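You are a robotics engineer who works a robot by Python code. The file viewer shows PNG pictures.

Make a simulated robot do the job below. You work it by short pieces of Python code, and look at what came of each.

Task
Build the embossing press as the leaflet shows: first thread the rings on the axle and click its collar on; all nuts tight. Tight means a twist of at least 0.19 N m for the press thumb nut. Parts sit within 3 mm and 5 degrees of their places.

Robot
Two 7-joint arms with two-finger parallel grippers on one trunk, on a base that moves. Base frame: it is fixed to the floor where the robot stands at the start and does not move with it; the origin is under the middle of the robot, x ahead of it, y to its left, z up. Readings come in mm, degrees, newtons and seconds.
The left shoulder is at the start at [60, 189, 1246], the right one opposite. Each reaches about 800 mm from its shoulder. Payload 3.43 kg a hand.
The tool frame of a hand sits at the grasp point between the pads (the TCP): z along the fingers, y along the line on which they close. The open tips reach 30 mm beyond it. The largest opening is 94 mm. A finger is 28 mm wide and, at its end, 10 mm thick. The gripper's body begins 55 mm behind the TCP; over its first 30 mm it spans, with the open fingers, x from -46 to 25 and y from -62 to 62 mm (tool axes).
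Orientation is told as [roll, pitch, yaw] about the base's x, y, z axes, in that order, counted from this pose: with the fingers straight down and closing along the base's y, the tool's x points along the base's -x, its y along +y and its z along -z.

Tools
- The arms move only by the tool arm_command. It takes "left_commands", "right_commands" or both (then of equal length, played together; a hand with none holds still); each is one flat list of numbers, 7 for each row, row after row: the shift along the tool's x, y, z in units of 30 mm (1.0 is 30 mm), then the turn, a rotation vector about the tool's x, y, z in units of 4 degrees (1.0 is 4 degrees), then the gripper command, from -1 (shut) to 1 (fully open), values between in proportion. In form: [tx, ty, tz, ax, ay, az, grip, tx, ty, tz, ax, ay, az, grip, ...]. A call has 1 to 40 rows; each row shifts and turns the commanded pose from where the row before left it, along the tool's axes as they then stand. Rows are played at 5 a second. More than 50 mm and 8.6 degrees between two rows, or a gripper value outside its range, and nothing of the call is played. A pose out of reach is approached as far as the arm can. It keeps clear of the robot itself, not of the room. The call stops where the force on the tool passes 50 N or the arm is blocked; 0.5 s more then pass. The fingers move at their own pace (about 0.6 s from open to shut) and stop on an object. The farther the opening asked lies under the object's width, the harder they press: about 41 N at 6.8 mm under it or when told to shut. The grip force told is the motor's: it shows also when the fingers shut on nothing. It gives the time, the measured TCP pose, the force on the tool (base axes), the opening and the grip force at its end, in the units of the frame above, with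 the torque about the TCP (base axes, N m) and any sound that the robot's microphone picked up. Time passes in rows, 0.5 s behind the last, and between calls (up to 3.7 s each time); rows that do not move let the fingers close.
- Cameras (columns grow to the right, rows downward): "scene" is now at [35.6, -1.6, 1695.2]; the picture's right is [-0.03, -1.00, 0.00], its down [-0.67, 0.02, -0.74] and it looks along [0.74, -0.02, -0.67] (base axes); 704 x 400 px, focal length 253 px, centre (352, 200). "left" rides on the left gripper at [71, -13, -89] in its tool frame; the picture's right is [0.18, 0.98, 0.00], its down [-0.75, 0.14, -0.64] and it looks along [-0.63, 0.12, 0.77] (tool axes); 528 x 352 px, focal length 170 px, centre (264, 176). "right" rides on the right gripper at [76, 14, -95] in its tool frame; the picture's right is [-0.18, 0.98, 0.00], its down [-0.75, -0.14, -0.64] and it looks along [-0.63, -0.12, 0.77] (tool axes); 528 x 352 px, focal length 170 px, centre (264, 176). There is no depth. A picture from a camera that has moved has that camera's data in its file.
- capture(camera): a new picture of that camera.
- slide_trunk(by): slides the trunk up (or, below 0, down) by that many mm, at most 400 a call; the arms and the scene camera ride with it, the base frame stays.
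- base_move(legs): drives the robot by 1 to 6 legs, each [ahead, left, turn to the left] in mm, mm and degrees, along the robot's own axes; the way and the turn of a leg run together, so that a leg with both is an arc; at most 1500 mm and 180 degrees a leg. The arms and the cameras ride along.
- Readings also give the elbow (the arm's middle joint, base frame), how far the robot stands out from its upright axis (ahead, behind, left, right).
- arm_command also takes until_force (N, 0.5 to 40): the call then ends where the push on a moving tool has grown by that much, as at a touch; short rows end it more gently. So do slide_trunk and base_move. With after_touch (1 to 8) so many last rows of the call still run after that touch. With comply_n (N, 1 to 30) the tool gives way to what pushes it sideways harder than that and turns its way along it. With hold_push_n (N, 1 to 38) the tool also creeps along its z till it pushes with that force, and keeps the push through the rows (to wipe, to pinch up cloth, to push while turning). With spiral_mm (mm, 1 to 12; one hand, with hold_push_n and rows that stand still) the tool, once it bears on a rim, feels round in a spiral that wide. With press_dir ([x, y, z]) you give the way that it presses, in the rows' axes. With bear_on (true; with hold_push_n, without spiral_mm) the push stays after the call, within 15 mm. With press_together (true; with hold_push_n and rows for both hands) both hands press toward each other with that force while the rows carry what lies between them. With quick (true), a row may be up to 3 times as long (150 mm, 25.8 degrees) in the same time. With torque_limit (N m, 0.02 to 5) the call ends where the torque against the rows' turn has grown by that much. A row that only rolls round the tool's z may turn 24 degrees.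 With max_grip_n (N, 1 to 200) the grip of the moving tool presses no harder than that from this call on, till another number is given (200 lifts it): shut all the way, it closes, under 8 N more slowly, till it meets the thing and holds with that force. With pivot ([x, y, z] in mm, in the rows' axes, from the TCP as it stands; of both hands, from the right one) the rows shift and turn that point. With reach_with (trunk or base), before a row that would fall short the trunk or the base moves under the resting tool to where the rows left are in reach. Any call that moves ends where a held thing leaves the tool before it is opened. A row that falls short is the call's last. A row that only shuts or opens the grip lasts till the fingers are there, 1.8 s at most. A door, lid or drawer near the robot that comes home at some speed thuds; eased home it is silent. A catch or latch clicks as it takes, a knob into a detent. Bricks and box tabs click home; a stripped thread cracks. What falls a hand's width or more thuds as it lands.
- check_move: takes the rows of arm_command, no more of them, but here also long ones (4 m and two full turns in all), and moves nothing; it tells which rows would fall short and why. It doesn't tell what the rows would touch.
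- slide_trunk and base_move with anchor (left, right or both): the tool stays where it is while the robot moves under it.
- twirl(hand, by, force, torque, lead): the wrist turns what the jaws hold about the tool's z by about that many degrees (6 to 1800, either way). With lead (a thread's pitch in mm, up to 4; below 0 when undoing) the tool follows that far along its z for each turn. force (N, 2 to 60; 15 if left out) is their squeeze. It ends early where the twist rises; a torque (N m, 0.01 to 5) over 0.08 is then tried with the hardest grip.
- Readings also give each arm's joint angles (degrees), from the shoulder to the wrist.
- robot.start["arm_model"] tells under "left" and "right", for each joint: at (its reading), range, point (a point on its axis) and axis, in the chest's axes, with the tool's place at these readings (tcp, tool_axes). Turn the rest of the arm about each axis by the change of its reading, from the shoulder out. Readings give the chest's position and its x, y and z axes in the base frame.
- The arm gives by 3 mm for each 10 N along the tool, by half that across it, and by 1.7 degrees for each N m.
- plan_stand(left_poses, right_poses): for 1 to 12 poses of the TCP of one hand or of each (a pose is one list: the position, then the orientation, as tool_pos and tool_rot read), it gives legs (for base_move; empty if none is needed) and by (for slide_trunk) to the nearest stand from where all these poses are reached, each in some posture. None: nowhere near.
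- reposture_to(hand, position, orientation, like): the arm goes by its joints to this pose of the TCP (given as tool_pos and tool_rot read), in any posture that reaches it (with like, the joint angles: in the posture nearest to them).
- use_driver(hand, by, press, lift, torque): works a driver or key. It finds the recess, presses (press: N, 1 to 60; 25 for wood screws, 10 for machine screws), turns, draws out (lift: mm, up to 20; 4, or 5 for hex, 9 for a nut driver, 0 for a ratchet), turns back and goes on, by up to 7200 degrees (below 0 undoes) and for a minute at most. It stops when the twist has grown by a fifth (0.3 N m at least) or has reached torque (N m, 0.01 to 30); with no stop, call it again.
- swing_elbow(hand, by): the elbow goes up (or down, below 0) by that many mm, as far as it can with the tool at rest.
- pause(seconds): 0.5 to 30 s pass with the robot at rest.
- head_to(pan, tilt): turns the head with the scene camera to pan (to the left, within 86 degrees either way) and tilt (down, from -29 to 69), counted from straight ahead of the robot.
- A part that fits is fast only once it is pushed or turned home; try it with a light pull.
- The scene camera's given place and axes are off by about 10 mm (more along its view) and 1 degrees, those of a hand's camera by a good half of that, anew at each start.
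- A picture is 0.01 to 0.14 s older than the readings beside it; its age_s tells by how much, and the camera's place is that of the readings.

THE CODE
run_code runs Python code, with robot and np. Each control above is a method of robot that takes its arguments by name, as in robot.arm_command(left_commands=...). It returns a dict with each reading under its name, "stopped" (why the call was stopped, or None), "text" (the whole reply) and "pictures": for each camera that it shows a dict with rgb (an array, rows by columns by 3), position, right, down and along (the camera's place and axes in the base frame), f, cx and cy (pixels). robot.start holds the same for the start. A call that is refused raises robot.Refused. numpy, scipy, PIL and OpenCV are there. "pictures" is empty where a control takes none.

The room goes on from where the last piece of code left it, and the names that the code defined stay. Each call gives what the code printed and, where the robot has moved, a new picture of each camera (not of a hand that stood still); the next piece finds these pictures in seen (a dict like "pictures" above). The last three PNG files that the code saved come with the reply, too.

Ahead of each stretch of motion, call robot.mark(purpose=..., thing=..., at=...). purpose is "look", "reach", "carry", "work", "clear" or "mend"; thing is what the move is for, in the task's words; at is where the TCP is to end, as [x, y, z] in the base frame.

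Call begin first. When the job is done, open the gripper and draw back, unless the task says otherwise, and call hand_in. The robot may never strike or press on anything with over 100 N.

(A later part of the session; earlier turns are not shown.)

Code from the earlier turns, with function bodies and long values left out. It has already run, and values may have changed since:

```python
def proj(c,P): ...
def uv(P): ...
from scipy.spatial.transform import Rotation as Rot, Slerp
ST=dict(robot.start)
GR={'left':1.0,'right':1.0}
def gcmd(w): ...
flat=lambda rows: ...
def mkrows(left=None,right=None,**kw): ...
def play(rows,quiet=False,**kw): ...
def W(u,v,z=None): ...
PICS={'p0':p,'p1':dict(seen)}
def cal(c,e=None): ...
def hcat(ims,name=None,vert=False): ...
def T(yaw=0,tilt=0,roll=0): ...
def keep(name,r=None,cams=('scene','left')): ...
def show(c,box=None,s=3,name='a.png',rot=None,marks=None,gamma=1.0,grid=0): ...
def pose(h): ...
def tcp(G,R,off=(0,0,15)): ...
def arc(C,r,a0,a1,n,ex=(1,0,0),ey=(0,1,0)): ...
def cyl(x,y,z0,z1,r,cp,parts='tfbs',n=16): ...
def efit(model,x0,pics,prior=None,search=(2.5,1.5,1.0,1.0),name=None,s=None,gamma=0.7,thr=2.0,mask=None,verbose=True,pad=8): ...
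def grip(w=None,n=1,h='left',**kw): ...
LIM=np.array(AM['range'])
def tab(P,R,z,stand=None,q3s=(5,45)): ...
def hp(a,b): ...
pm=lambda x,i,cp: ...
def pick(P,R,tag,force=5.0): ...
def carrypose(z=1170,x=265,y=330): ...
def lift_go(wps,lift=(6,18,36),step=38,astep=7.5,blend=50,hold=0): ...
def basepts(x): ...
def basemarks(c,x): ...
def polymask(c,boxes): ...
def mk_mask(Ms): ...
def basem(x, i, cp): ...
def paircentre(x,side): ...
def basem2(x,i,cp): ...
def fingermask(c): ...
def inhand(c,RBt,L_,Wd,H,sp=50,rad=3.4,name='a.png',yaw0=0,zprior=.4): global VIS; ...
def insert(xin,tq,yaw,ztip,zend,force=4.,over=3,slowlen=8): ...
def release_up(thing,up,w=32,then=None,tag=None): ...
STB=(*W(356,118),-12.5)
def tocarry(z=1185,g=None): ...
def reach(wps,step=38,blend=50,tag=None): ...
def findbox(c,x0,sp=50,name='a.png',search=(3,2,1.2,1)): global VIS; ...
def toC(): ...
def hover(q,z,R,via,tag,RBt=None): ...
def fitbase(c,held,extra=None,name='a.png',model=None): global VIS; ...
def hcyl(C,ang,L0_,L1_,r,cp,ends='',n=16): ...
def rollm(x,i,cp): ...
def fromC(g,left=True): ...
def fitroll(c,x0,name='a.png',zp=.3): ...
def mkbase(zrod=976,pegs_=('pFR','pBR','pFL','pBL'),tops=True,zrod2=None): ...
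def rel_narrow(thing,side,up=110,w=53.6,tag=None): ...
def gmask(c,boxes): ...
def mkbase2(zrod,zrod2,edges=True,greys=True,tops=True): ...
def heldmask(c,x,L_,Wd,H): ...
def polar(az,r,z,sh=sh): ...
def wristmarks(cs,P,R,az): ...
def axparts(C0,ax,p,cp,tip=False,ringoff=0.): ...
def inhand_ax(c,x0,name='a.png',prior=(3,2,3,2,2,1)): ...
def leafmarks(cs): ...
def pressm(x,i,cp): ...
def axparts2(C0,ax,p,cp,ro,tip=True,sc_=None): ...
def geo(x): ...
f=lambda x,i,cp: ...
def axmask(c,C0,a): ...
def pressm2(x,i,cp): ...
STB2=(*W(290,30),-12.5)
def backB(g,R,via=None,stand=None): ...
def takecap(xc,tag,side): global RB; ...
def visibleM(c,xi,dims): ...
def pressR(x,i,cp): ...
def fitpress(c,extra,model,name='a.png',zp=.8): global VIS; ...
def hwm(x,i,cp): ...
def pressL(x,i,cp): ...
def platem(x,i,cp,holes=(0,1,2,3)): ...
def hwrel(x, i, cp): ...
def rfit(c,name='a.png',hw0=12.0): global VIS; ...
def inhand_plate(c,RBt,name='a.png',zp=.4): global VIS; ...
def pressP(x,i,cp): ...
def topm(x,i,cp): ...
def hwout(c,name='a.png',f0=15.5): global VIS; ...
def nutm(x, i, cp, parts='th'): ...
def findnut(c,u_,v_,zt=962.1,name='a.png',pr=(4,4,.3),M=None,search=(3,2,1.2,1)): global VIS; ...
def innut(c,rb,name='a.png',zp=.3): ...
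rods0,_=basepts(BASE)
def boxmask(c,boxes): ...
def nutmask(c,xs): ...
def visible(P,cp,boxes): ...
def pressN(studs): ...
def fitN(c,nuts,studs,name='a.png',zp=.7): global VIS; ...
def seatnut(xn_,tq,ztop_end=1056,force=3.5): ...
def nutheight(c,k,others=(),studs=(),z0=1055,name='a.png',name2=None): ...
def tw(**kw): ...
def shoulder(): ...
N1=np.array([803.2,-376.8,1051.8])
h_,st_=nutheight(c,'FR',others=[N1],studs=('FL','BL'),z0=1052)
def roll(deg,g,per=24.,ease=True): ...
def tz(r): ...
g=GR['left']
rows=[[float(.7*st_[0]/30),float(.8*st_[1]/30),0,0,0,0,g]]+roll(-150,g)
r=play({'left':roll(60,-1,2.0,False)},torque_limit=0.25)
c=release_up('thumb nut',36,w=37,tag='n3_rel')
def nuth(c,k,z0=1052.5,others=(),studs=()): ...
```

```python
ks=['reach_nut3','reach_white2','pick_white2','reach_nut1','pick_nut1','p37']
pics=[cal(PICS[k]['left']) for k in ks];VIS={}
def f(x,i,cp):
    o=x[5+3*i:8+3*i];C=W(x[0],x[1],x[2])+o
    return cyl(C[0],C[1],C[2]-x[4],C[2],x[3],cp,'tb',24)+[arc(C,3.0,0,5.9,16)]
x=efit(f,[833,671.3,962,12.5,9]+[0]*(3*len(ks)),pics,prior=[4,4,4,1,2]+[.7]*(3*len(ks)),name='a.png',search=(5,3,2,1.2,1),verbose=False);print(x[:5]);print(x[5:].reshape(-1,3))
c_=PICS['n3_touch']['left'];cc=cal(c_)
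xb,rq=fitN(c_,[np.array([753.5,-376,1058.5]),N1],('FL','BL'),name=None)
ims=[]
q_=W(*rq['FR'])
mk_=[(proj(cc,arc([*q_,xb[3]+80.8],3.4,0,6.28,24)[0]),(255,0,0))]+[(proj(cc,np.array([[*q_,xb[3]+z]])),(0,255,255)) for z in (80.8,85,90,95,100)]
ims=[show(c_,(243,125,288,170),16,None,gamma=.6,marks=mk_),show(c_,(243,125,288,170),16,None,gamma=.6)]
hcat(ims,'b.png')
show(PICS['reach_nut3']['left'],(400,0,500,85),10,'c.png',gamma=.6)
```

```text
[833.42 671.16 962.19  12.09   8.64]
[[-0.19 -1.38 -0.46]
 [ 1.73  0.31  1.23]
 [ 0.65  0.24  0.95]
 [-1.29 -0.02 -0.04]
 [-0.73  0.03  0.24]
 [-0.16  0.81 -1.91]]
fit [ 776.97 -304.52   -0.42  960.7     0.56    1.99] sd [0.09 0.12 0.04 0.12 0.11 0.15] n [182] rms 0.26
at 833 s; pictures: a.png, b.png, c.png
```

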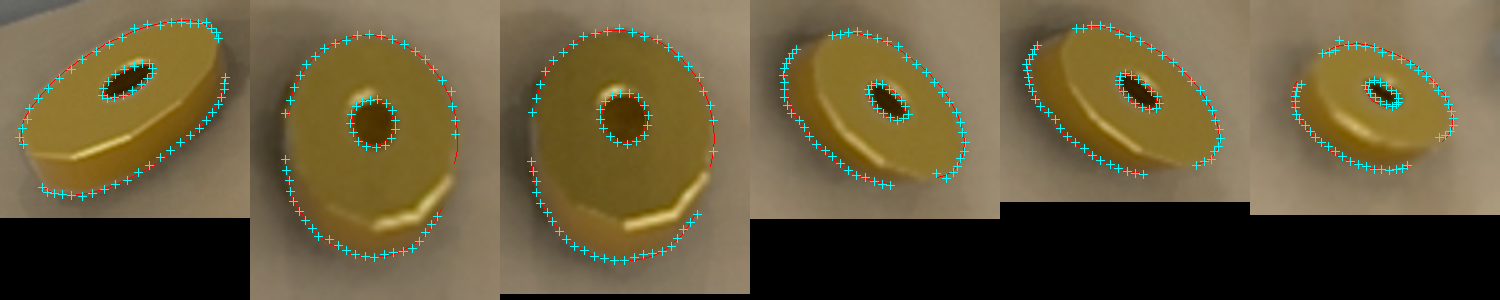

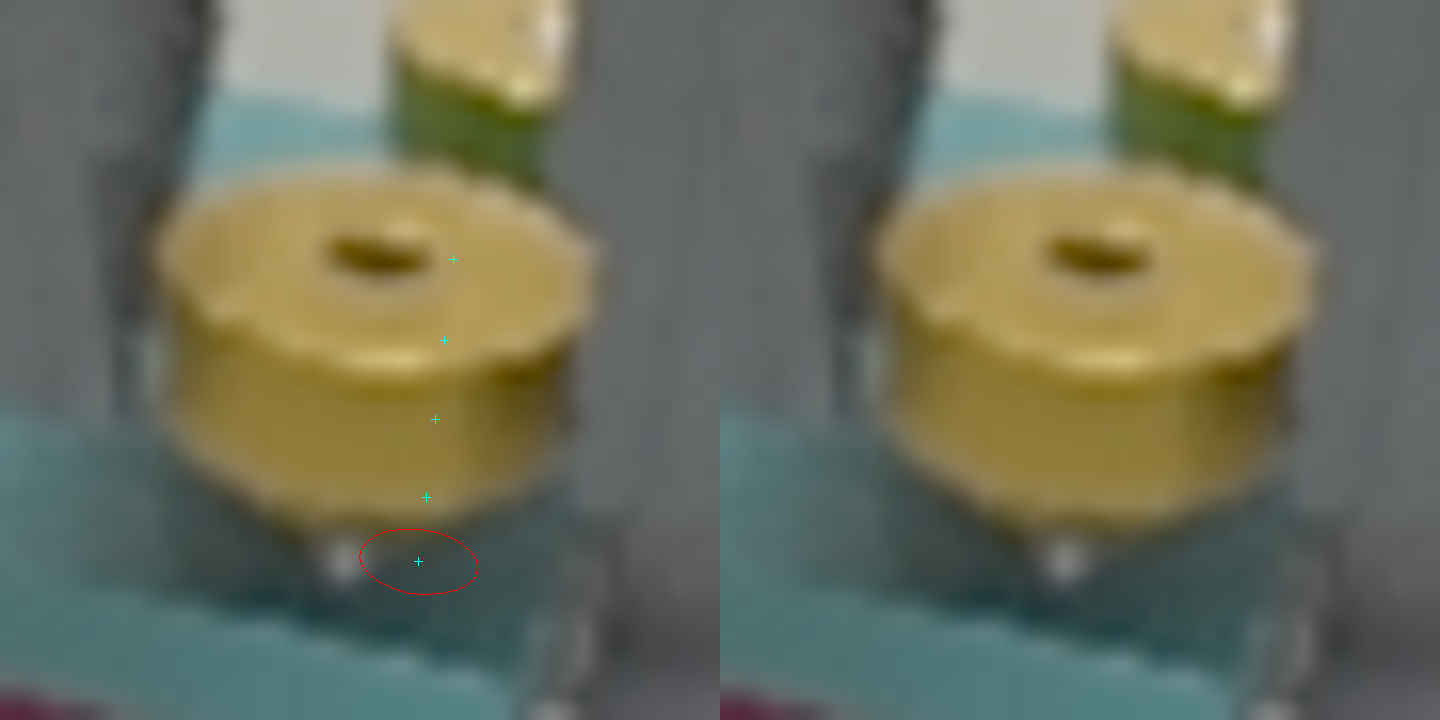

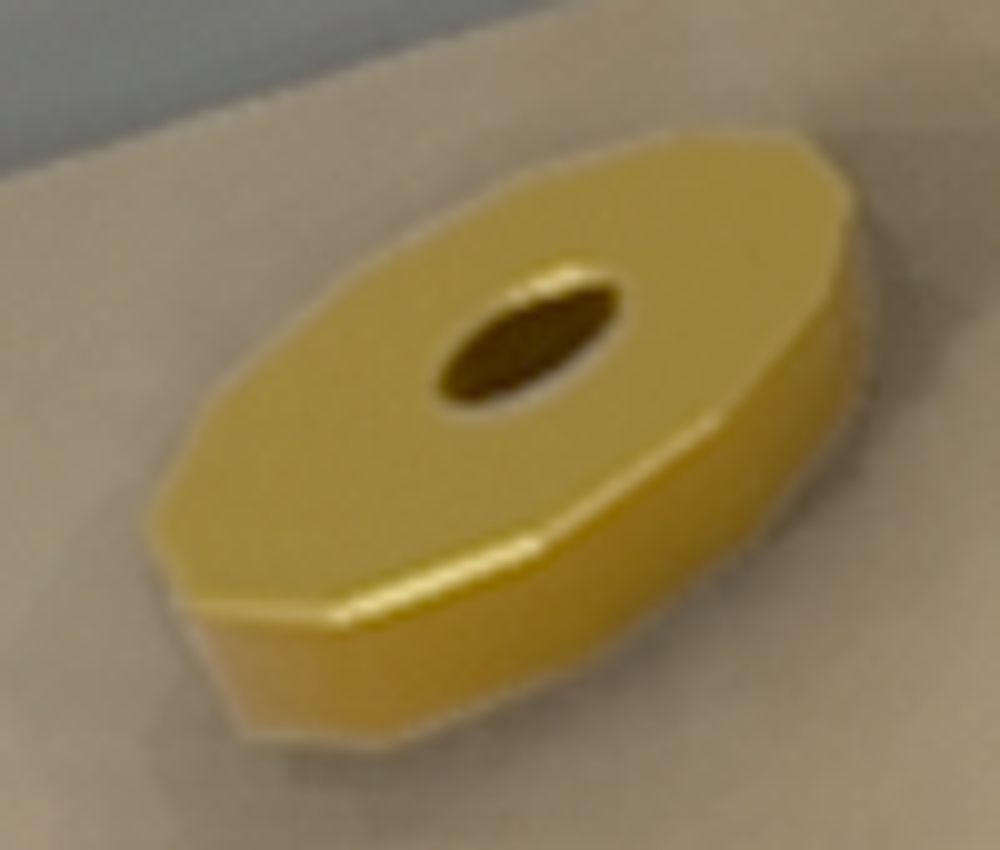

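```python
d=keep('now833',None,('scene','left'))
show(d['scene'],s=2,name='a.png');show(d['left'],s=2.5,name='b.png')
print(ST['left_tool_pos'],ST['left_tool_rot'],[ (k,ST[k]) for k in ST if 'joint' in k])
```

```text
[652.2, -530.2, 1110.2] [0.2, 0.3, -12.6] [('left_joint angles', [5.9, 28.5, 30.6, 87.2, -0.4, 33.8, -5.6]), ('right_joint angles', [58.9, 0.6, 19.3, 106.8, -0.2, 53.1, -58.9]), ("right joints allow a turn about the tool's z of", [230.0, -110.0]), ("left joints allow a turn about the tool's z of", [160.0, -170.0])]
at 833 s; pictures: a.png, b.png
```

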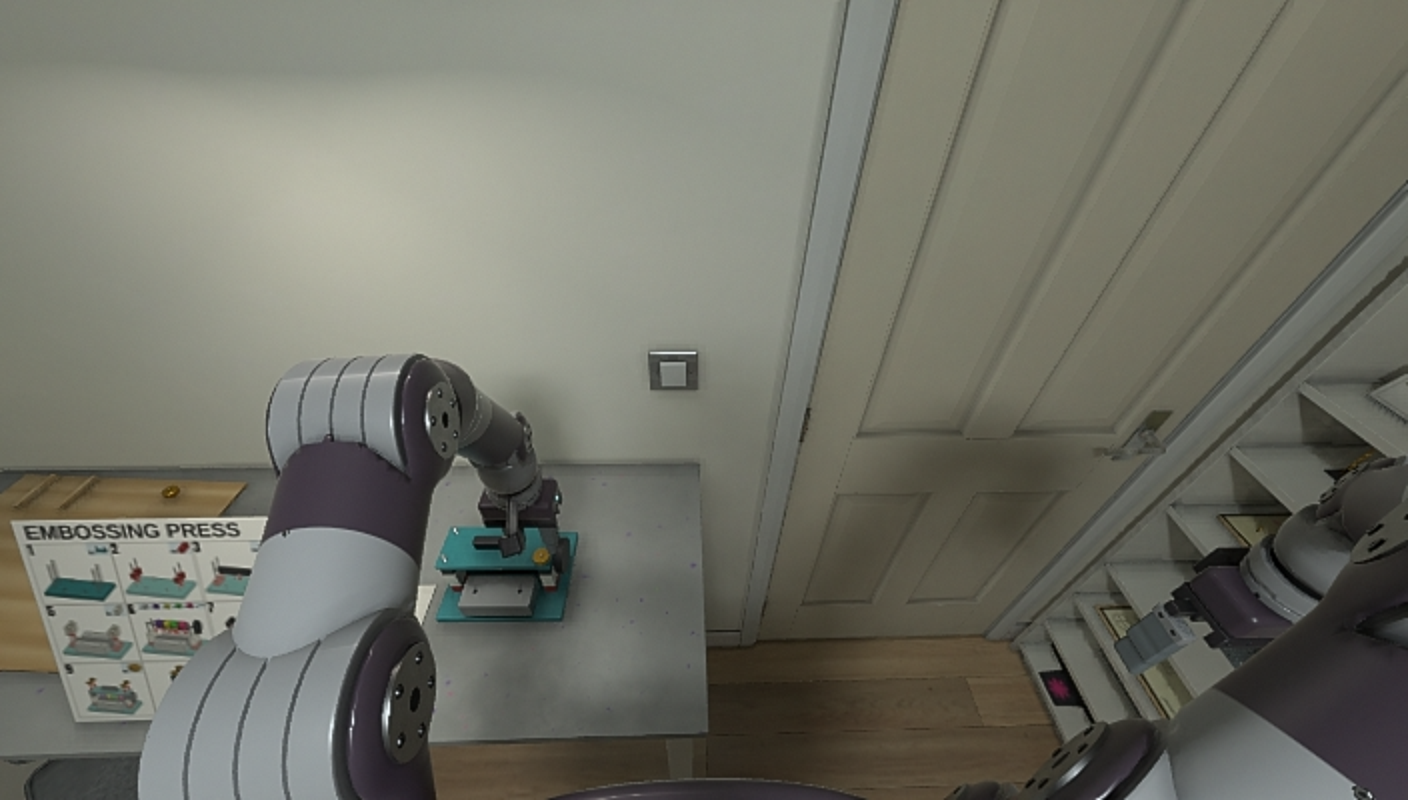

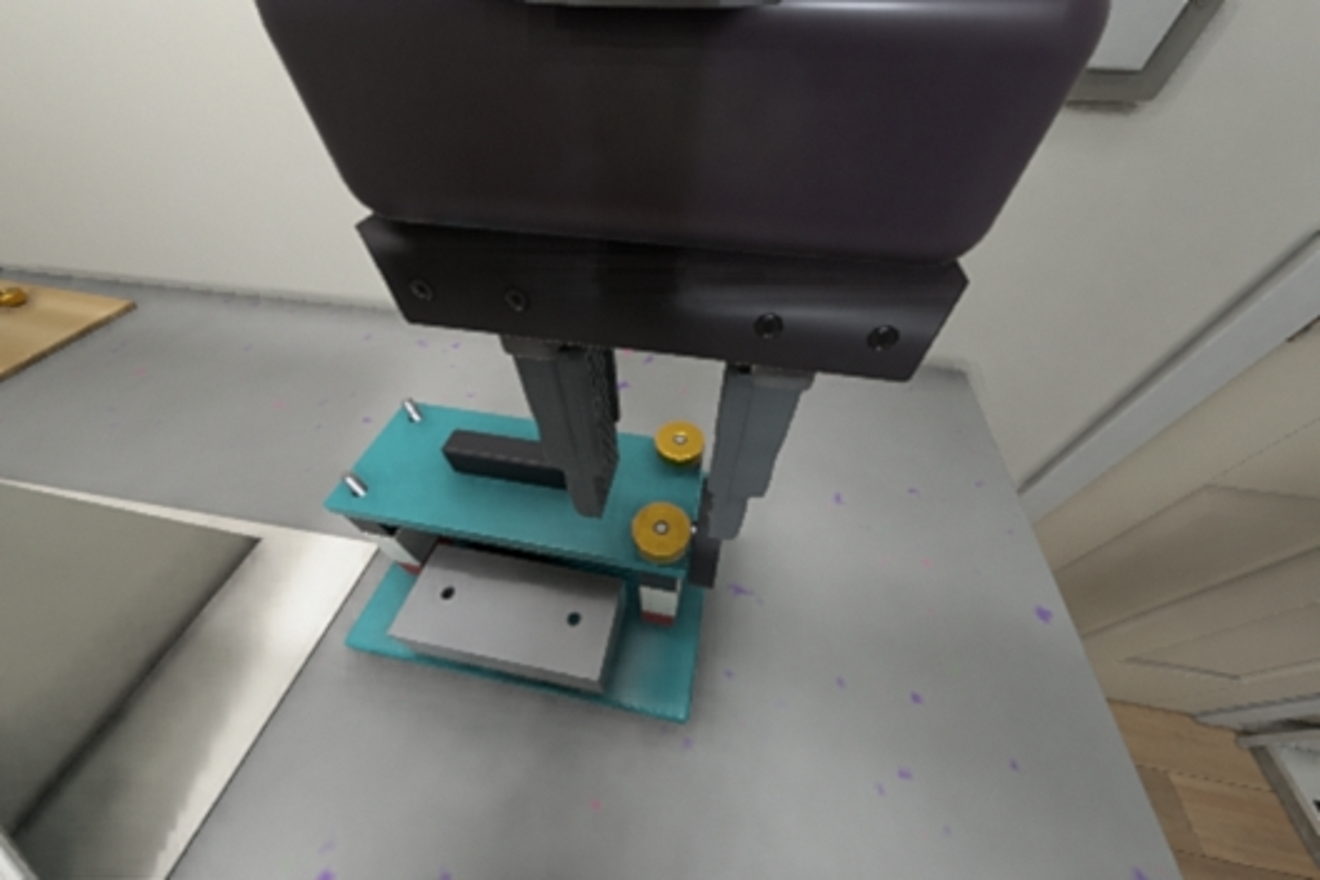

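```python
print(list(PICS.keys()))
for k in list(PICS.keys())[-22:]:
    c=next(iter(PICS[k].values()))
    P,R=c['tcp'];print(k,np.round(uv(P),1),np.round(Rot.from_matrix(R@T().T).as_euler('zyx',degrees=True),1),c['w'],np.round(uv(np.array([*c['base'][:2],0]))[:2]),round(c['base'][2],1))
print(STB,STB2,LIM)
```

```text
['p0', 'p1', 'p2', 'p3', 'p4', 'p5', 'p6', 'p7', 'p8', 'p9', 'p10', 'p11', 'p12', 'p13', 'p14', 'p15', 'p16', 'p17', 'p18', 'p19', 'back_pink ring', 'p20', 'pick_green', 'hover_green ring', 'p22', 'back_green ring', 'p23', 'pick_yellow', 'hover_yellow ring', 'p25', 'back_yellow ring', 'p26', 'pick_purple', 'hover_purple ring', 'p28', 'p29', 'p30', 'p31', 'pick_collar', 'hover_collar', 'p33', 'p34', 'p35', 'p36', 'p37', 'pick_red1', 'q0', 'q1', 'q2', 'q3', 'q4', 'p40', 'reach52', 'pick_red2', 'p41', 'q5', 'q6', 'q7', 'reach58', 'pick_roller', 'q8', 'q9', 'q10', 'rel_roller', 'reach_grey2', 'pick_grey2', 'q12', 'q13', 'q14', 'reach_grey1', 'pick_grey1', 'q15', 'q16', 'q17', 'reach_white1', 'pick_white1', 'q18', 'q19', 'q20', 's20', 'reach_white2', 'pick_white2', 'q21', 'q22', 'reach_axle', 'pre_axle', 'pick_axle', 'axle_carry', 'q23', 'q24', 'q25', 'q26', 's26', 'reach_cap1', 'pick_cap1', 'q27', 'q28', 'q29', 'reach_cap2', 'pick_cap2', 'q30', 'q31', 'q32', 'reach_plate', 'r0', 'r1', 'reach_plate2', 'pick_plate', 'q33', 'q34', 'q35', 'q36', 'q37', 'q38', 'q39', 'reach_nut1', 'pick_nut1', 'n1_hover', 'n1_touch', 'n1_t1', 'n1_t2', 'n1_t3', 's40', 'reach_nut3', 'pick_nut3', 'n3_hover', 'n3_touch', 'n3_up', 'n3_t1', 'n3_t2', 'n3_rel', 'now833']
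q35 [ 778.7 -302.6 1114.5] [89.6  0.   0.2] 34.8 [ 286. -604.] -12.5
q36 [ 776.1 -423.1 1081.2] [89.7  0.  -0.1] 0.0 [ 286. -603.] -12.5
q37 [ 779.  -423.3 1044.6] [89.8  0.2 -0.1] 0.0 [ 286. -603.] -12.5
q38 [ 778.7 -419.3 1045.2] [89.7  0.1 -0.1] 0.0 [ 286. -603.] -12.5
q39 [ 779.1 -417.9 1045.5] [89.8  0.1 -0.1] 0.0 [ 286. -603.] -12.5
reach_nut1 [ 690.1  704.  1011.7] [89.5  0.  -0.3] 45.8 [354. 112.] -12.1
pick_nut1 [692.2 701.8 983.5] [89.9  0.1  0.1] 22.3 [355. 112.] -12.1
n1_hover [ 803.7 -376.  1093.6] [89.6  0.1  0.1] 22.2 [ 286. -602.] -12.3
n1_touch [ 803.2 -377.  1076.6] [89.7  0.1  0.1] 22.1 [ 286. -602.] -12.3
n1_t1 [ 803.3 -377.8 1077.8] [-90.6   0.1  -0.2] 35.8 [ 286. -602.] -12.3
n1_t2 [ 802.9 -378.3 1074. ] [-141.5    0.2   -0.1] 35.4 [ 286. -602.] -12.3
n1_t3 [ 804.5 -376.2 1074.4] [25.2  0.5 -0.1] 37.0 [ 286. -602.] -12.3
s40 [ 804.5 -376.2 1074.4] [25.2  0.5 -0.1] 37.0 [ 286. -602.] -12.3
reach_nut3 [ 943.9  660.9 1014.7] [ 43.9 -28.1  15.9] 40.2 [359. 120.] -12.6
pick_nut3 [958.3 671.5 985. ] [ 44.  -27.9  15.9] 23.6 [359. 120.] -12.6
n3_hover [ 742.3 -378.8 1095.7] [  4.7 -31.4  -3.9] 23.6 [ 285. -608.] -12.6
n3_touch [ 742.7 -375.8 1081.8] [  4.8 -31.5  -3.9] 23.6 [ 285. -607.] -12.6
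n3_up [ 751.4 -376.2 1076.6] [ 5.6 -0.1  0.2] 36.5 [ 286. -608.] -12.6
n3_t1 [ 753.2 -377.9 1074.9] [-145.3    0.1    0.1] 37.8 [ 286. -608.] -12.6
n3_t2 [ 753.  -379.2 1074. ] [-145.9    0.     0.2] 36.1 [ 286. -608.] -12.6
n3_rel [ 752.1 -376.1 1109.8] [-0.2  0.1  0.3] 36.8 [ 285. -607.] -12.6
now833 [ 752.1 -376.1 1109.8] [-0.2  0.1  0.3] 36.8 [ 285. -607.] -12.6
(np.float64(373.1012529793924), np.float64(38.15042627818751), -12.5) (np.float64(289.61903048292373), np.float64(-33.47860782845183), -12.5) [[-129.  129.]
 [ -18.  155.]
 [ -26.   95.]
 [   2.  147.]
 [-164.  164.]
 [-115.   55.]
 [-172.  172.]]
at 833 s; pictures: none, as the robot has not moved
```

```python
print({k:ST[k] for k in ST if 'trunk' in k or 'chest' in k or 'stands' in k})
STC=(*W(285,-605),-12.5)
for nm,(u_,v_) in dict(nut2=(833.4,671.2),nut4=(960,387)).items():
    for hd,tl in ((90,0),(41,6),(41,10),(10,0),(10,8),(10,14)):
        R=T(hd,tl)
        for z in (962.1,992):
            P=tcp(W(u_,v_,z),R,(0,0,21.4))
            print(nm,hd,tl,z,tab(P,R,1323,STB,(5,30,60)))
for k in ('BL','FL'):
    for hd in (10,90,180):
        R=T(hd);P=np.array([*rods0[k],1075]);print(k,hd,tab(P,R,1323,STC,(5,30)))
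```

```text
{'trunk travel left (down, up)': [-901.0, 89.0], 'stands out': [513.0, 264.0, 278.0, 532.0], 'chest position': [146.8, -653.8, 1329.2], 'chest axes': [[0.976, -0.2177, -0.0007], [0.2177, 0.976, 0.0007], [0.0005, -0.0008, 1.0]]}
nut2 90 0 962.1 [[41, 81, 5, 40, 0, 53, 49]]
nut2 90 0 992 [[41, 76, 5, 45, 0, 54, 49]]
nut2 41 6 962.1 [[41, 76, 5, 55, 0, 39, 0], [41, 67, 30, 32, 0, 45, 0]]
nut2 41 6 992 [[41, 71, 5, 58, 0, 40, 0], [41, 62, 30, 36, 0, 46, 0]]
nut2 41 10 962.1 [[41, 73, 5, 62, 0, 30, 0], [41, 64, 30, 41, 0, 35, 0]]
nut2 41 10 992 [[41, 68, 5, 65, 0, 32, 0], [41, 59, 30, 45, 0, 37, 0]]
nut2 10 0 962.1 [[41, 81, 5, 41, 0, 53, -31]]
nut2 10 0 992 [[41, 76, 5, 45, 0, 54, -31]]
nut2 10 8 962.1 [[43, 75, 5, 56, 7, 37, -38], [43, 66, 30, 34, 6, 43, -37]]
nut2 10 8 992 [[43, 71, 5, 59, 7, 39, -38], [43, 61, 30, 38, 6, 44, -37]]
nut2 10 14 962.1 [[44, 72, 5, 64, 17, 28, -49], [44, 63, 30, 44, 15, 33, -46]]
nut2 10 14 992 [[44, 68, 5, 67, 16, 29, -48], [44, 58, 30, 48, 14, 34, -45], [44, 54, 60, 8, 11, 48, -41]]
nut4 90 0 962.1 [[8, 80, 5, 44, 0, 51, 82]]
nut4 90 0 992 [[8, 75, 5, 48, 0, 52, 82]]
nut4 41 6 962.1 [[7, 76, 5, 55, -5, 40, 38], [7, 67, 30, 32, -5, 46, 37]]
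nut4 41 6 992 [[7, 71, 5, 58, -5, 41, 38], [7, 62, 30, 37, -5, 47, 37]]
nut4 41 10 962.1 [[6, 73, 5, 61, -10, 33, 43], [6, 64, 30, 40, -9, 38, 42]]
nut4 41 10 992 [[6, 69, 5, 64, -10, 34, 43], [6, 59, 30, 44, -9, 39, 41]]
nut4 10 0 962.1 [[8, 80, 5, 44, 0, 51, 2]]
nut4 10 0 992 [[8, 75, 5, 48, 0, 52, 2]]
nut4 10 8 962.1 [[8, 73, 5, 60, 0, 33, 2], [8, 64, 30, 39, 0, 39, 2]]
nut4 10 8 992 [[8, 69, 5, 63, 0, 35, 2], [8, 59, 30, 43, 0, 40, 2]]
nut4 10 14 962.1 [[8, 70, 5, 70, -1, 21, 3], [8, 60, 30, 50, -1, 26, 3], [8, 55, 60, 13, -1, 39, 2]]
nut4 10 14 992 [[8, 66, 5, 72, -1, 23, 3], [8, 55, 30, 54, -1, 27, 2], [8, 48, 60, 18, -1, 39, 2]]
BL 10 [[22, 57, 5, 76, 0, 43, -12], [22, 46, 30, 57, 0, 47, -12]]
BL 90 [[22, 57, 5, 76, 0, 43, 68], [22, 46, 30, 57, 0, 47, 68]]
BL 180 [[22, 57, 5, 76, 0, 43, 158], [22, 46, 30, 57, 0, 47, 158]]
FL 10 [[25, 51, 5, 91, 0, 34, -15], [25, 39, 30, 74, 0, 38, -15]]
FL 90 [[25, 51, 5, 91, 0, 34, 65], [25, 39, 30, 74, 0, 38, 65]]
FL 180 [[25, 51, 5, 91, 0, 34, 155], [25, 39, 30, 74, 0, 38, 155]]
at 833 s; pictures: none, as the robot has not moved
```

```python
R=T(45)
robot.mark(purpose='reach',thing='press thumb nut',at=list(map(float,W(833.4,671.2,983.6))))
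backB(gcmd(46),R,via=[(W(715,-365,1160),T(10),gcmd(42))])
P=W(833.4,671.2,983.6)
for tl in (0,2,4):
    R=T(45,tl);P=tcp(W(833.4,671.2,962.1),R,(0,0,21.4))
    wps=[(W(740,590,1085),R),(P+W(-8,-7,32),R),(P,R)]
    rows=mkrows(left=wps,step=38,blend=40)['left'];print(tl,len(rows),robot.check_move(left_commands=flat(rows))['text'])
print(uv(pose('left')[0]))
```

```text
t 835.3 stopped: None
  left [474.9, -389.9, 1183.6] [-0.2, -0.3, 32.7] F [0.1, -0.1, -0.5] T [-0.01, 0.02, 0.01] w 46.2 gf 0.0 q [34.6, -4.9, 32.8, 124.8, 0.1, 27.1, 10.5]
  | left joints allow a turn about the tool's z of: [180.0, -160.0]
  | stops so far: 1, the hardest at 56 N
t 839.4 stopped: None
  | stops so far: 1, the hardest at 56 N
  base [369.3   36.8  -12.13] [368.2, 38.6, -12.0] chest [369.3, 36.8, 1329.2] out [317.0, 263.0, 380.0, 533.0]
[352.58 115.86   0.  ]
0 12 every row is in reach
2 12 every row is in reach
4 12 every row is in reach
[ 613.87  448.75 1184.33]
at 839 s; pictures: scene, right, left
```

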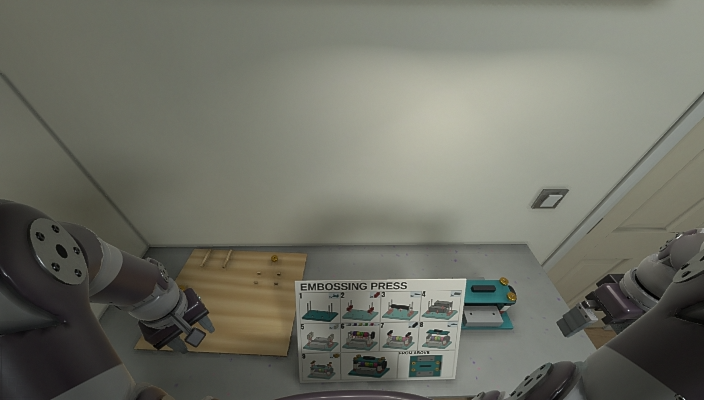

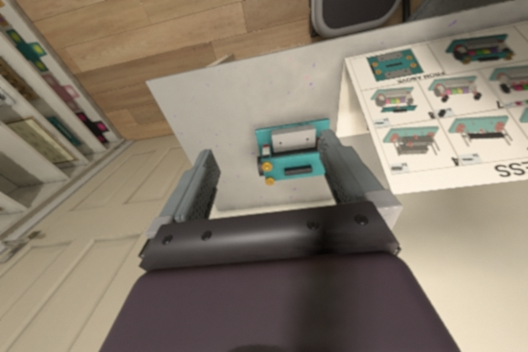

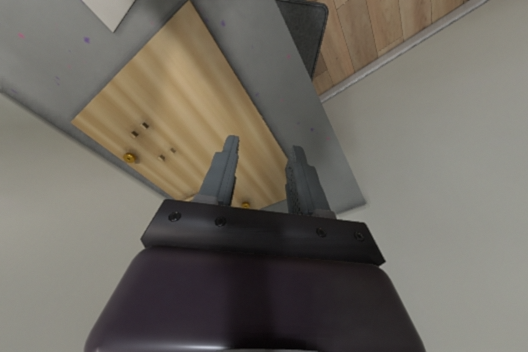

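```python
R=T(45);P=tcp(W(833.4,671.2,962.1),R,(0,0,21.4))
robot.mark(purpose='reach',thing='press thumb nut',at=list(map(float,P)))
c=reach([(W(785,625,1070),R,gcmd(46)),(P+W(-2,-2,30),R,gcmd(46))],step=38,blend=40,tag='reach_nut2')
x=findnut(c,833.4,671.2,962.1,'a.png');print(x)
```

```text
every row is in reach 11
t 842.7 stopped: None
  left [956.3, 473.1, 1012.7] [-0.2, 0.0, 32.6] F [-0.1, -0.3, -0.1] T [0.0, 0.02, 0.02] w 46.2 gf 0.0 q [40.5, 74.2, 9.5, 42.7, 0.3, 53.5, 4.1]
  | left joints allow a turn about the tool's z of: [170.0, -160.0]
  | stops so far: 1, the hardest at 56 N
  miss uvz [ 0.56  0.37 -0.82] deg [-0.07 -0.18  0.18] | reading-cam [-0.86 -0.53  0.02]
fit [833.82 672.03 961.97  12.66   3.94   2.93   7.72] sd [0.12 0.16 0.29 0.08 1.88 0.07 0.37] n [60] rms 0.15
[833.82 672.03 961.97  12.66   3.94   2.93   7.72]
at 843 s; pictures: scene, left, a.png
```

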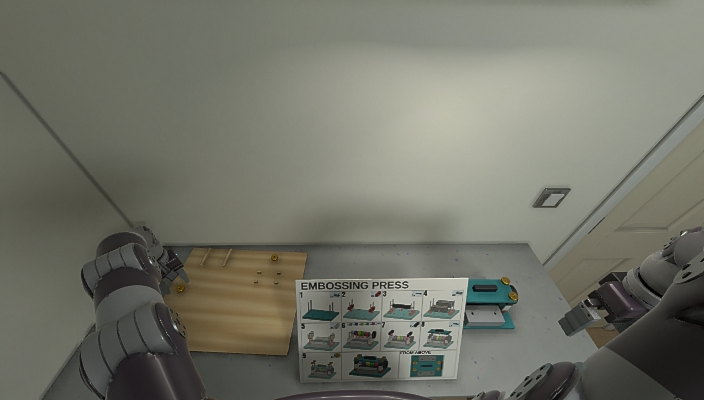

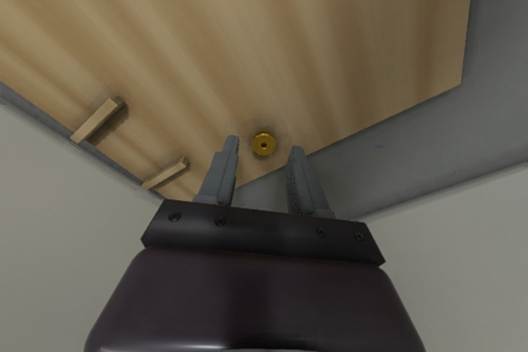

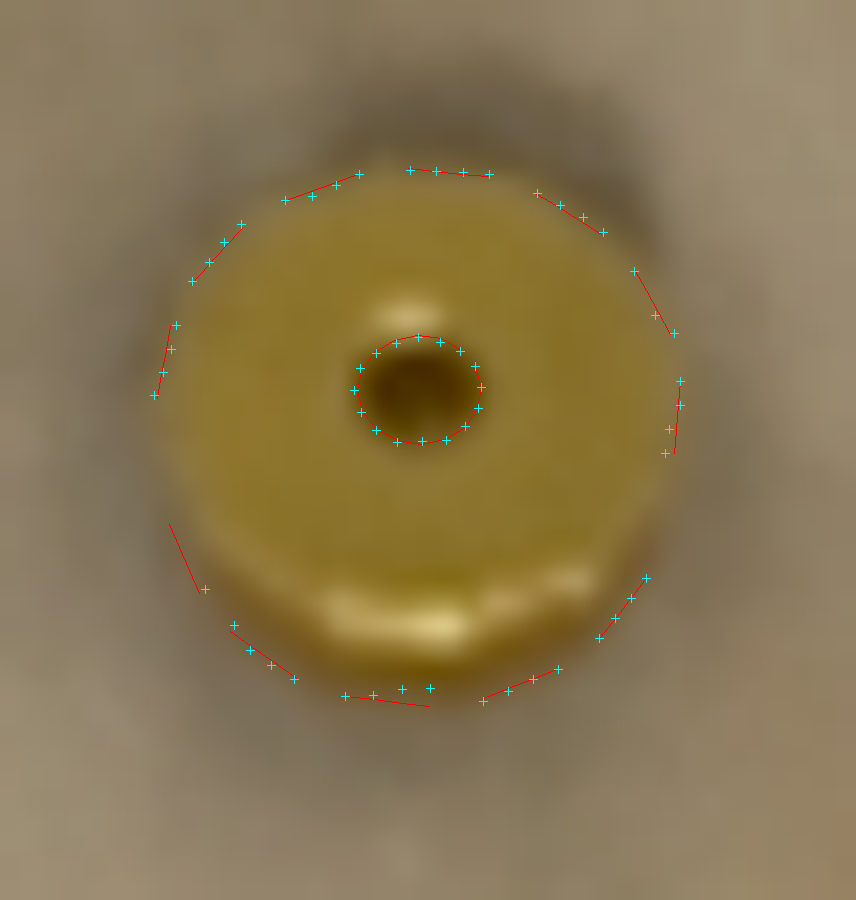

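```python
R=T(45);P=tcp(W(833.8,672.0,962.1),R,(0,0,21.4))
robot.mark(purpose='reach',thing='press thumb nut',at=list(map(float,P)))
c=pick(P,R,'nut2')
x,NB=innut(c,np.array([0,0,21.4]),'a.png')
```

```text
t 844.3 stopped: None
  left [959.7, 475.8, 981.9] [0.2, 0.6, 32.1] F [1.5, -0.1, 0.1] T [-0.05, 0.01, 0.01] w 46.2 gf 0.0 q [40.3, 82.5, 6.2, 36.0, -0.2, 55.7, 4.0]
  | left joints allow a turn about the tool's z of: [170.0, -160.0]
  | stops so far: 1, the hardest at 56 N
  miss uvz [ 0.89  0.25 -0.71] deg [-0.07  0.46 -0.44] | reading-cam [-0.71  0.14 -0.89]
t 845.1 stopped: None
  left [959.7, 476.2, 981.9] [0.0, 0.3, 32.1] F [0.3, -0.5, -0.8] T [-0.01, -0.03, 0.01] w 22.3 gf 40.8 q [40.4, 82.3, 6.4, 36.2, 0.1, 55.3, 3.8]
  | left joints allow a turn about the tool's z of: [170.0, -160.0]
  | stops so far: 1, the hardest at 56 N
fit [834.54 671.6  960.9   12.75   6.26   2.95   8.06] sd [0.14 0.19 0.29 0.1  2.18 0.07 0.37] n [44] rms 0.16
nut top in tool [ 0.1   0.28 21.49]
at 845 s; pictures: scene, left, a.png
```

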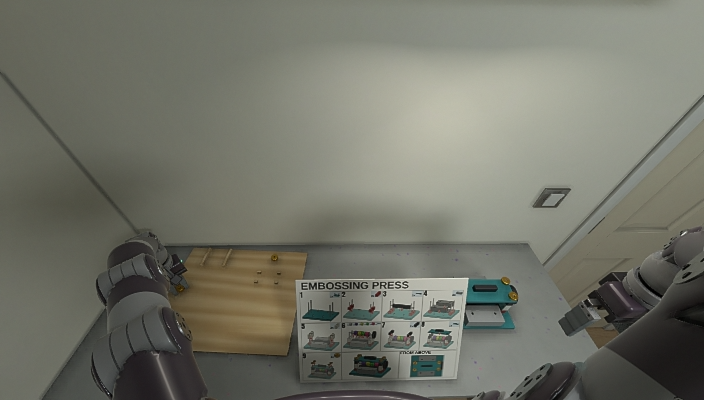

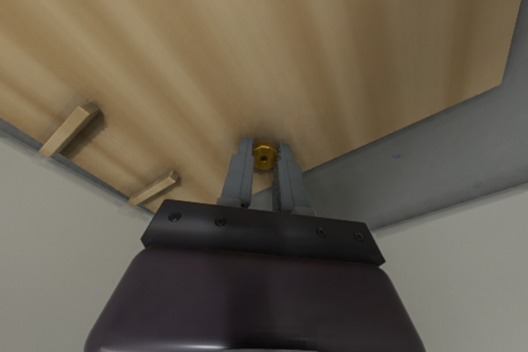

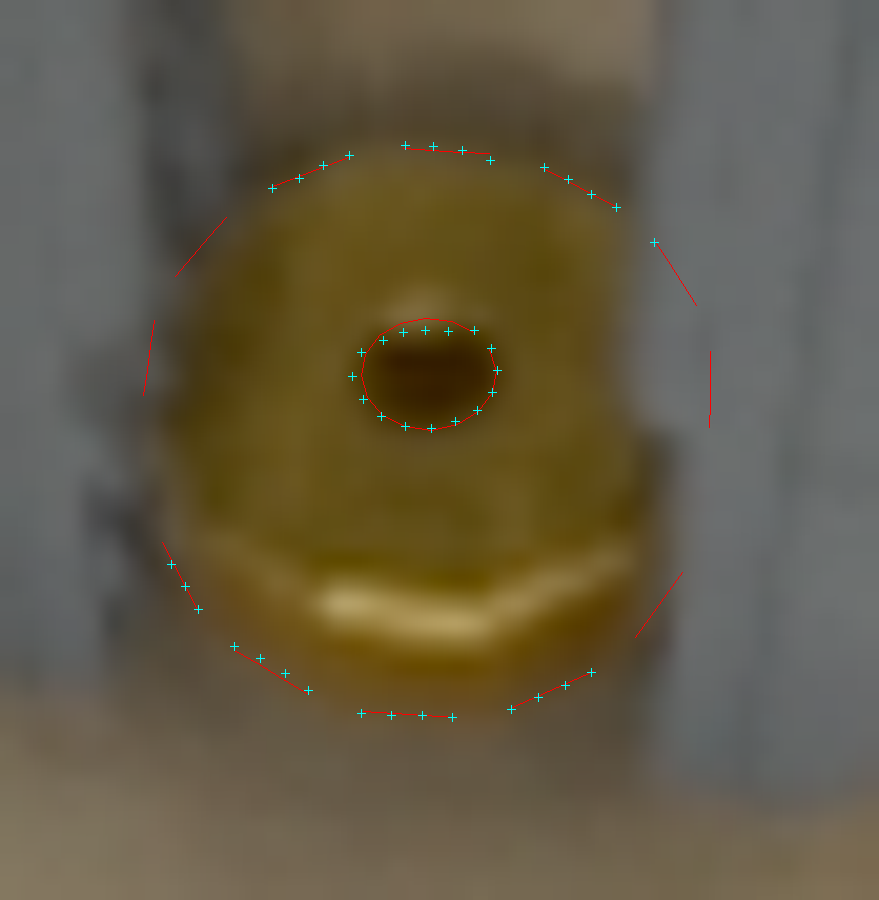

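```python
RB=NB.copy()
robot.mark(purpose='carry',thing='press thumb nut',at=[*map(float,rods0['BL']),1077.])
r=lift_go([(W(780,625,1075),T(55)),(carrypose(1185),T(110))]);assert not r['stopped']
toC()
R=T(170)
c=hover(rods0['BL'],1073,R,[(W(745,-280,1150),T(155))],'n2_hover')
show(c,s=2.5,name='b.png')
```

```text
every row is in reach 14
t 848.5 stopped: None
  left [699.0, 304.5, 1185.5] [0.1, -0.1, 97.7] F [-0.6, -0.1, 0.2] T [0.04, -0.01, 0.01] w 22.4 gf 41.3 q [34.0, -1.3, 25.2, 128.5, -0.2, 27.6, 76.1]
  | left joints allow a turn about the tool's z of: [240.0, -90.0]
  | stops so far: 1, the hardest at 56 N
  miss uvz [ 0.64 -2.4  -0.01] deg [0.16 0.07 0.24] | reading-cam [-0.85  1.06  0.51]
t 852.6 stopped: None
  | stops so far: 1, the hardest at 56 N
  base [ 150.3  -646.4   -12.48] [148.8, -646.4, -12.6] chest [150.3, -646.4, 1323.9] out [330.0, 264.0, 382.0, 529.0]
[ 286.64 -598.55    0.  ]
every row is in reach 15
t 855.8 stopped: None
  left [735.3, -398.1, 1094.6] [-0.2, 0.0, 157.4] F [-0.7, 0.1, -0.7] T [0.01, -0.03, -0.02] w 22.4 gf 41.0 q [21.7, 49.1, 14.1, 72.0, -0.2, 44.6, 148.4]
  | left joints allow a turn about the tool's z of: [320.0, -20.0]
  | stops so far: 1, the hardest at 56 N
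  miss uvz [ 1.35 -3.21  0.2 ] deg [ 0.11  0.08 -0.13] | reading-cam [-1.22  0.52 -0.1 ]
at 856 s; pictures: scene, right, left, b.png
```

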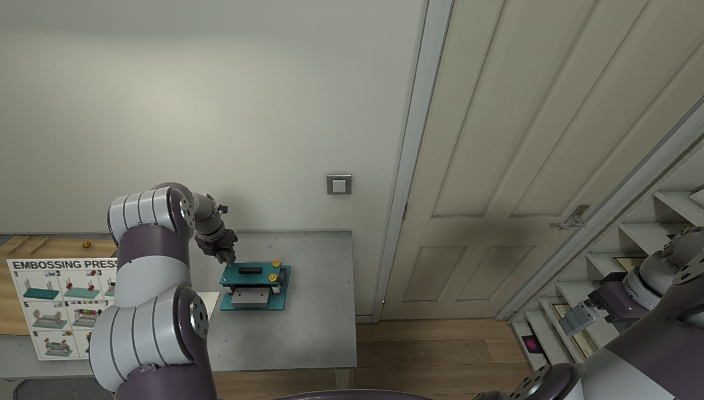

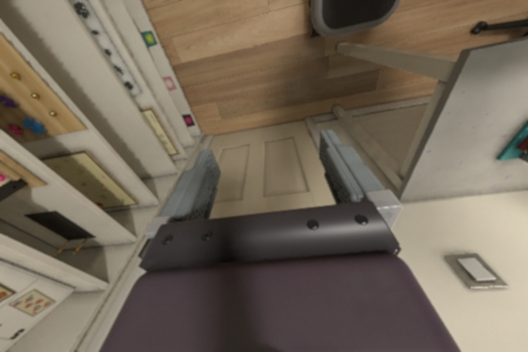

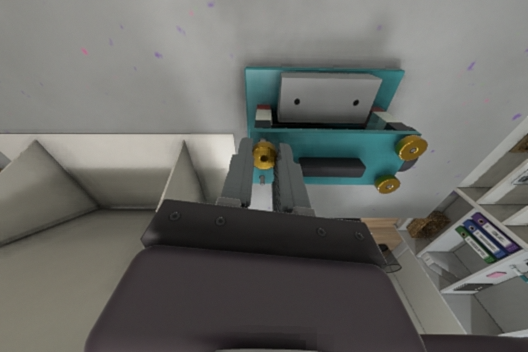

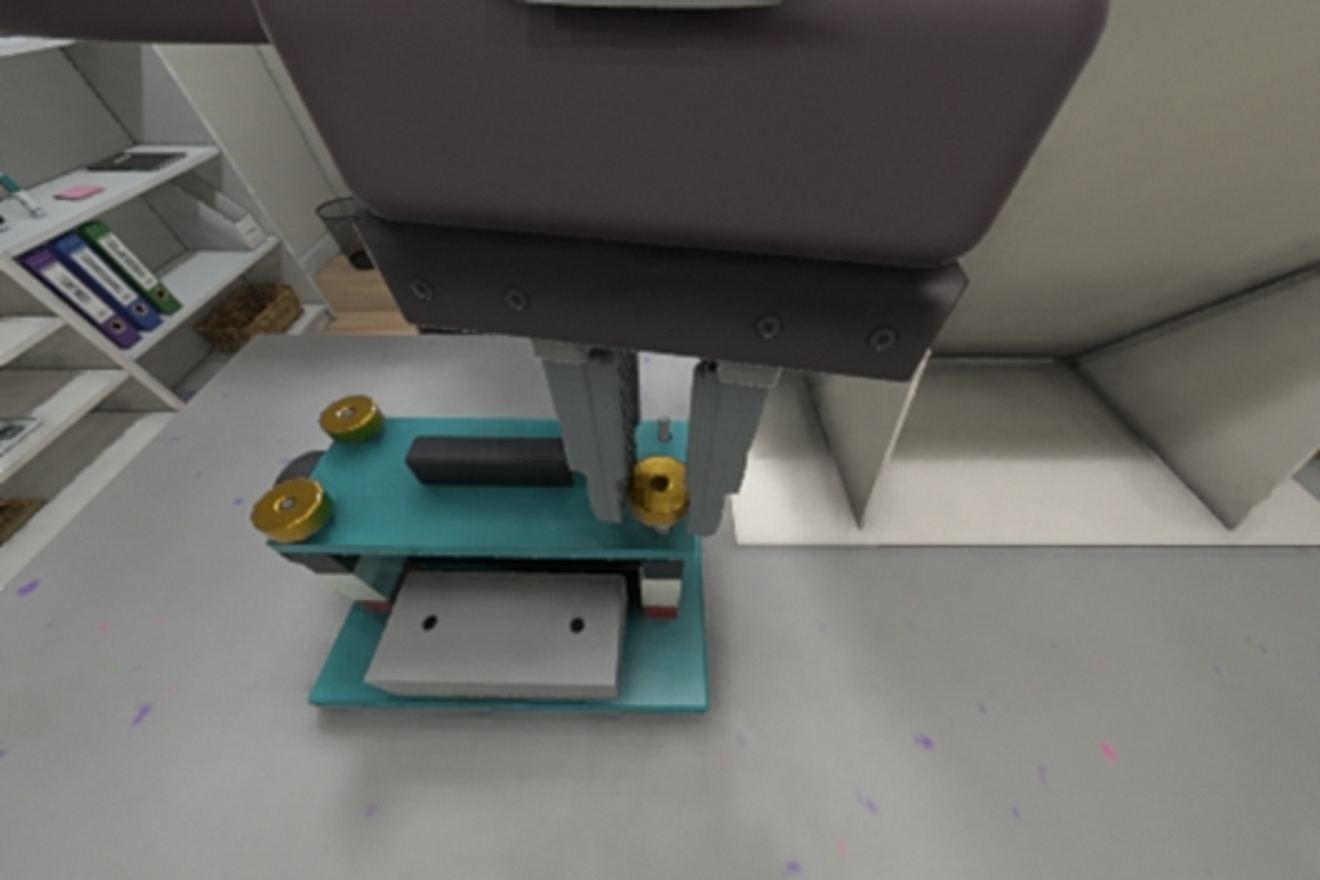

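```python
c=PICS['n2_hover']['left']
xn,NB=innut(c,RB,'a.png')
rq0={k:uv(np.array([*q,0]))[:2] for k,q in rods0.items()};print(rq0)
NR=[np.array([*rq0['BR'],1052.7]),np.array([*rq0['FR'],1052.7])]
xb,rq=fitN(c,[xn]+NR,('FL',),name='b.png');print(rq,xn[:3])
```

```text
fit [ 805.43 -230.15 1073.15   12.29   10.3     3.41   10.28] sd [0.22 0.07 0.29 0.11 2.37 0.07 0.39] n [43] rms 0.22
nut top in tool [ 0.2   0.39 21.54]
{'FR': array([ 753.17, -376.55]), 'BR': array([ 803.17, -376.84]), 'FL': array([ 754.03, -226.56]), 'BL': array([ 804.03, -226.85])}
fit [ 778.75 -303.17   -0.45  956.67   -1.46   -0.84] sd [0.05 0.06 0.04 0.12 0.07 0.13] n [227] rms 0.21
{'FR': array([ 753.16, -377.97]), 'BR': array([ 803.16, -378.37]), 'FL': array([ 754.34, -227.98]), 'BL': array([ 804.34, -228.37])} [ 805.43 -230.15 1073.15]
at 856 s; pictures: a.png, b.png
```

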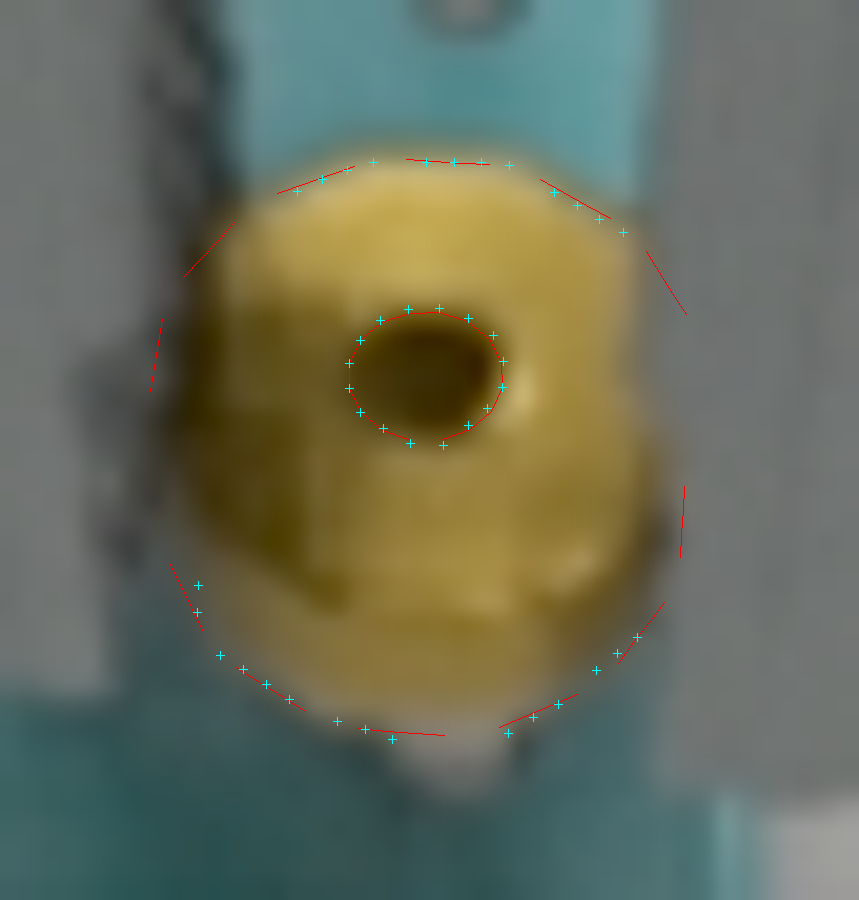

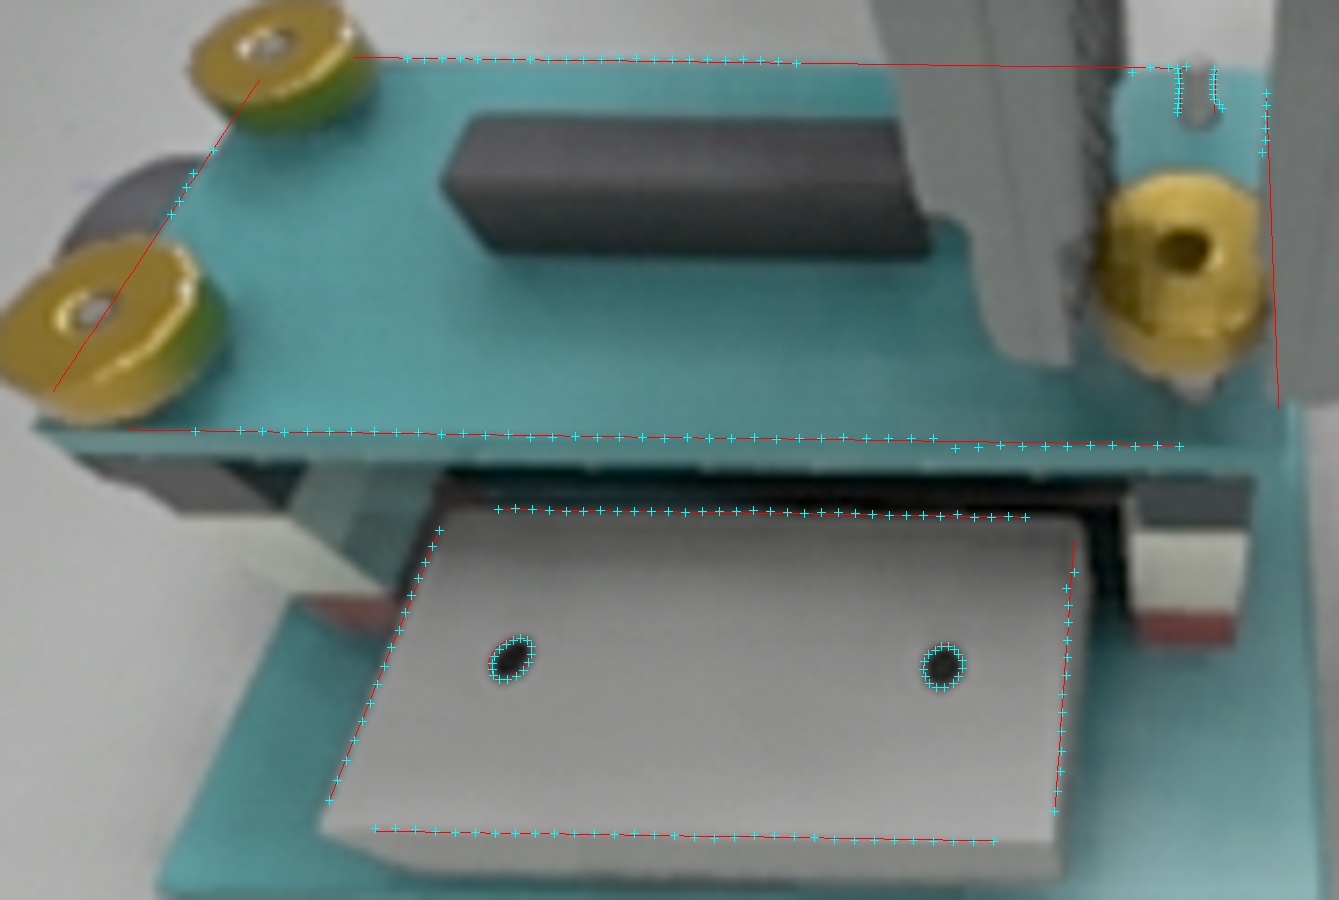

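```python
robot.mark(purpose='carry',thing='press thumb nut',at=list(map(float,W(*rq['BL'],1077))))
r=seatnut(xn,rq['BL'],ztop_end=1054.5,force=3.5)
c=keep('n2_touch',r,('left',))['left']
xn2,NB2=innut(c,NB,'a.png')
xb2,rq2=fitN(c,[xn2]+NR,('FL',),name='b.png');print(rq2['BL'],xn2[:3],xn2[2]-xb2[3])
```

```text
t 857.9 stopped: stopped in row 8 (left hand): the force on the tool changed by as much as was asked; the commanded pose now lies on the row's line, as far along as the tool got
  left [736.1, -394.9, 1086.5] [-0.2, 0.0, 157.4] F [-1.1, 0.1, 0.0] T [-0.04, 0.01, -0.01] w 22.4 gf 40.7 q [21.9, 50.0, 14.4, 71.6, -0.2, 43.8, 148.1]
  | left joints allow a turn about the tool's z of: [320.0, -20.0]
  | stops so far: 1, the hardest at 56 N
  | stopped in row 8 (left hand): the force on the tool changed by as much as was asked; the commanded pose now lies on the row's line, as far along as the tool got
nut top [ 803.21 -227.84 1064.84] by reading 1064.9577788107706
fit [ 803.26 -227.85 1064.81   12.3    11.91    3.39   10.32] sd [0.22 0.07 0.29 0.1  2.03 0.07 0.35] n [45] rms 0.19
nut top in tool [ 0.25  0.4  21.57]
fit [ 777.81 -302.85   -0.5   956.77    2.74   -0.52] sd [0.05 0.06 0.04 0.13 0.06 0.15] n [211] rms 0.25
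[ 803.46 -228.07] [ 803.26 -227.85 1064.81] 108.03694720029978
at 858 s; pictures: scene, left, a.png, b.png
```

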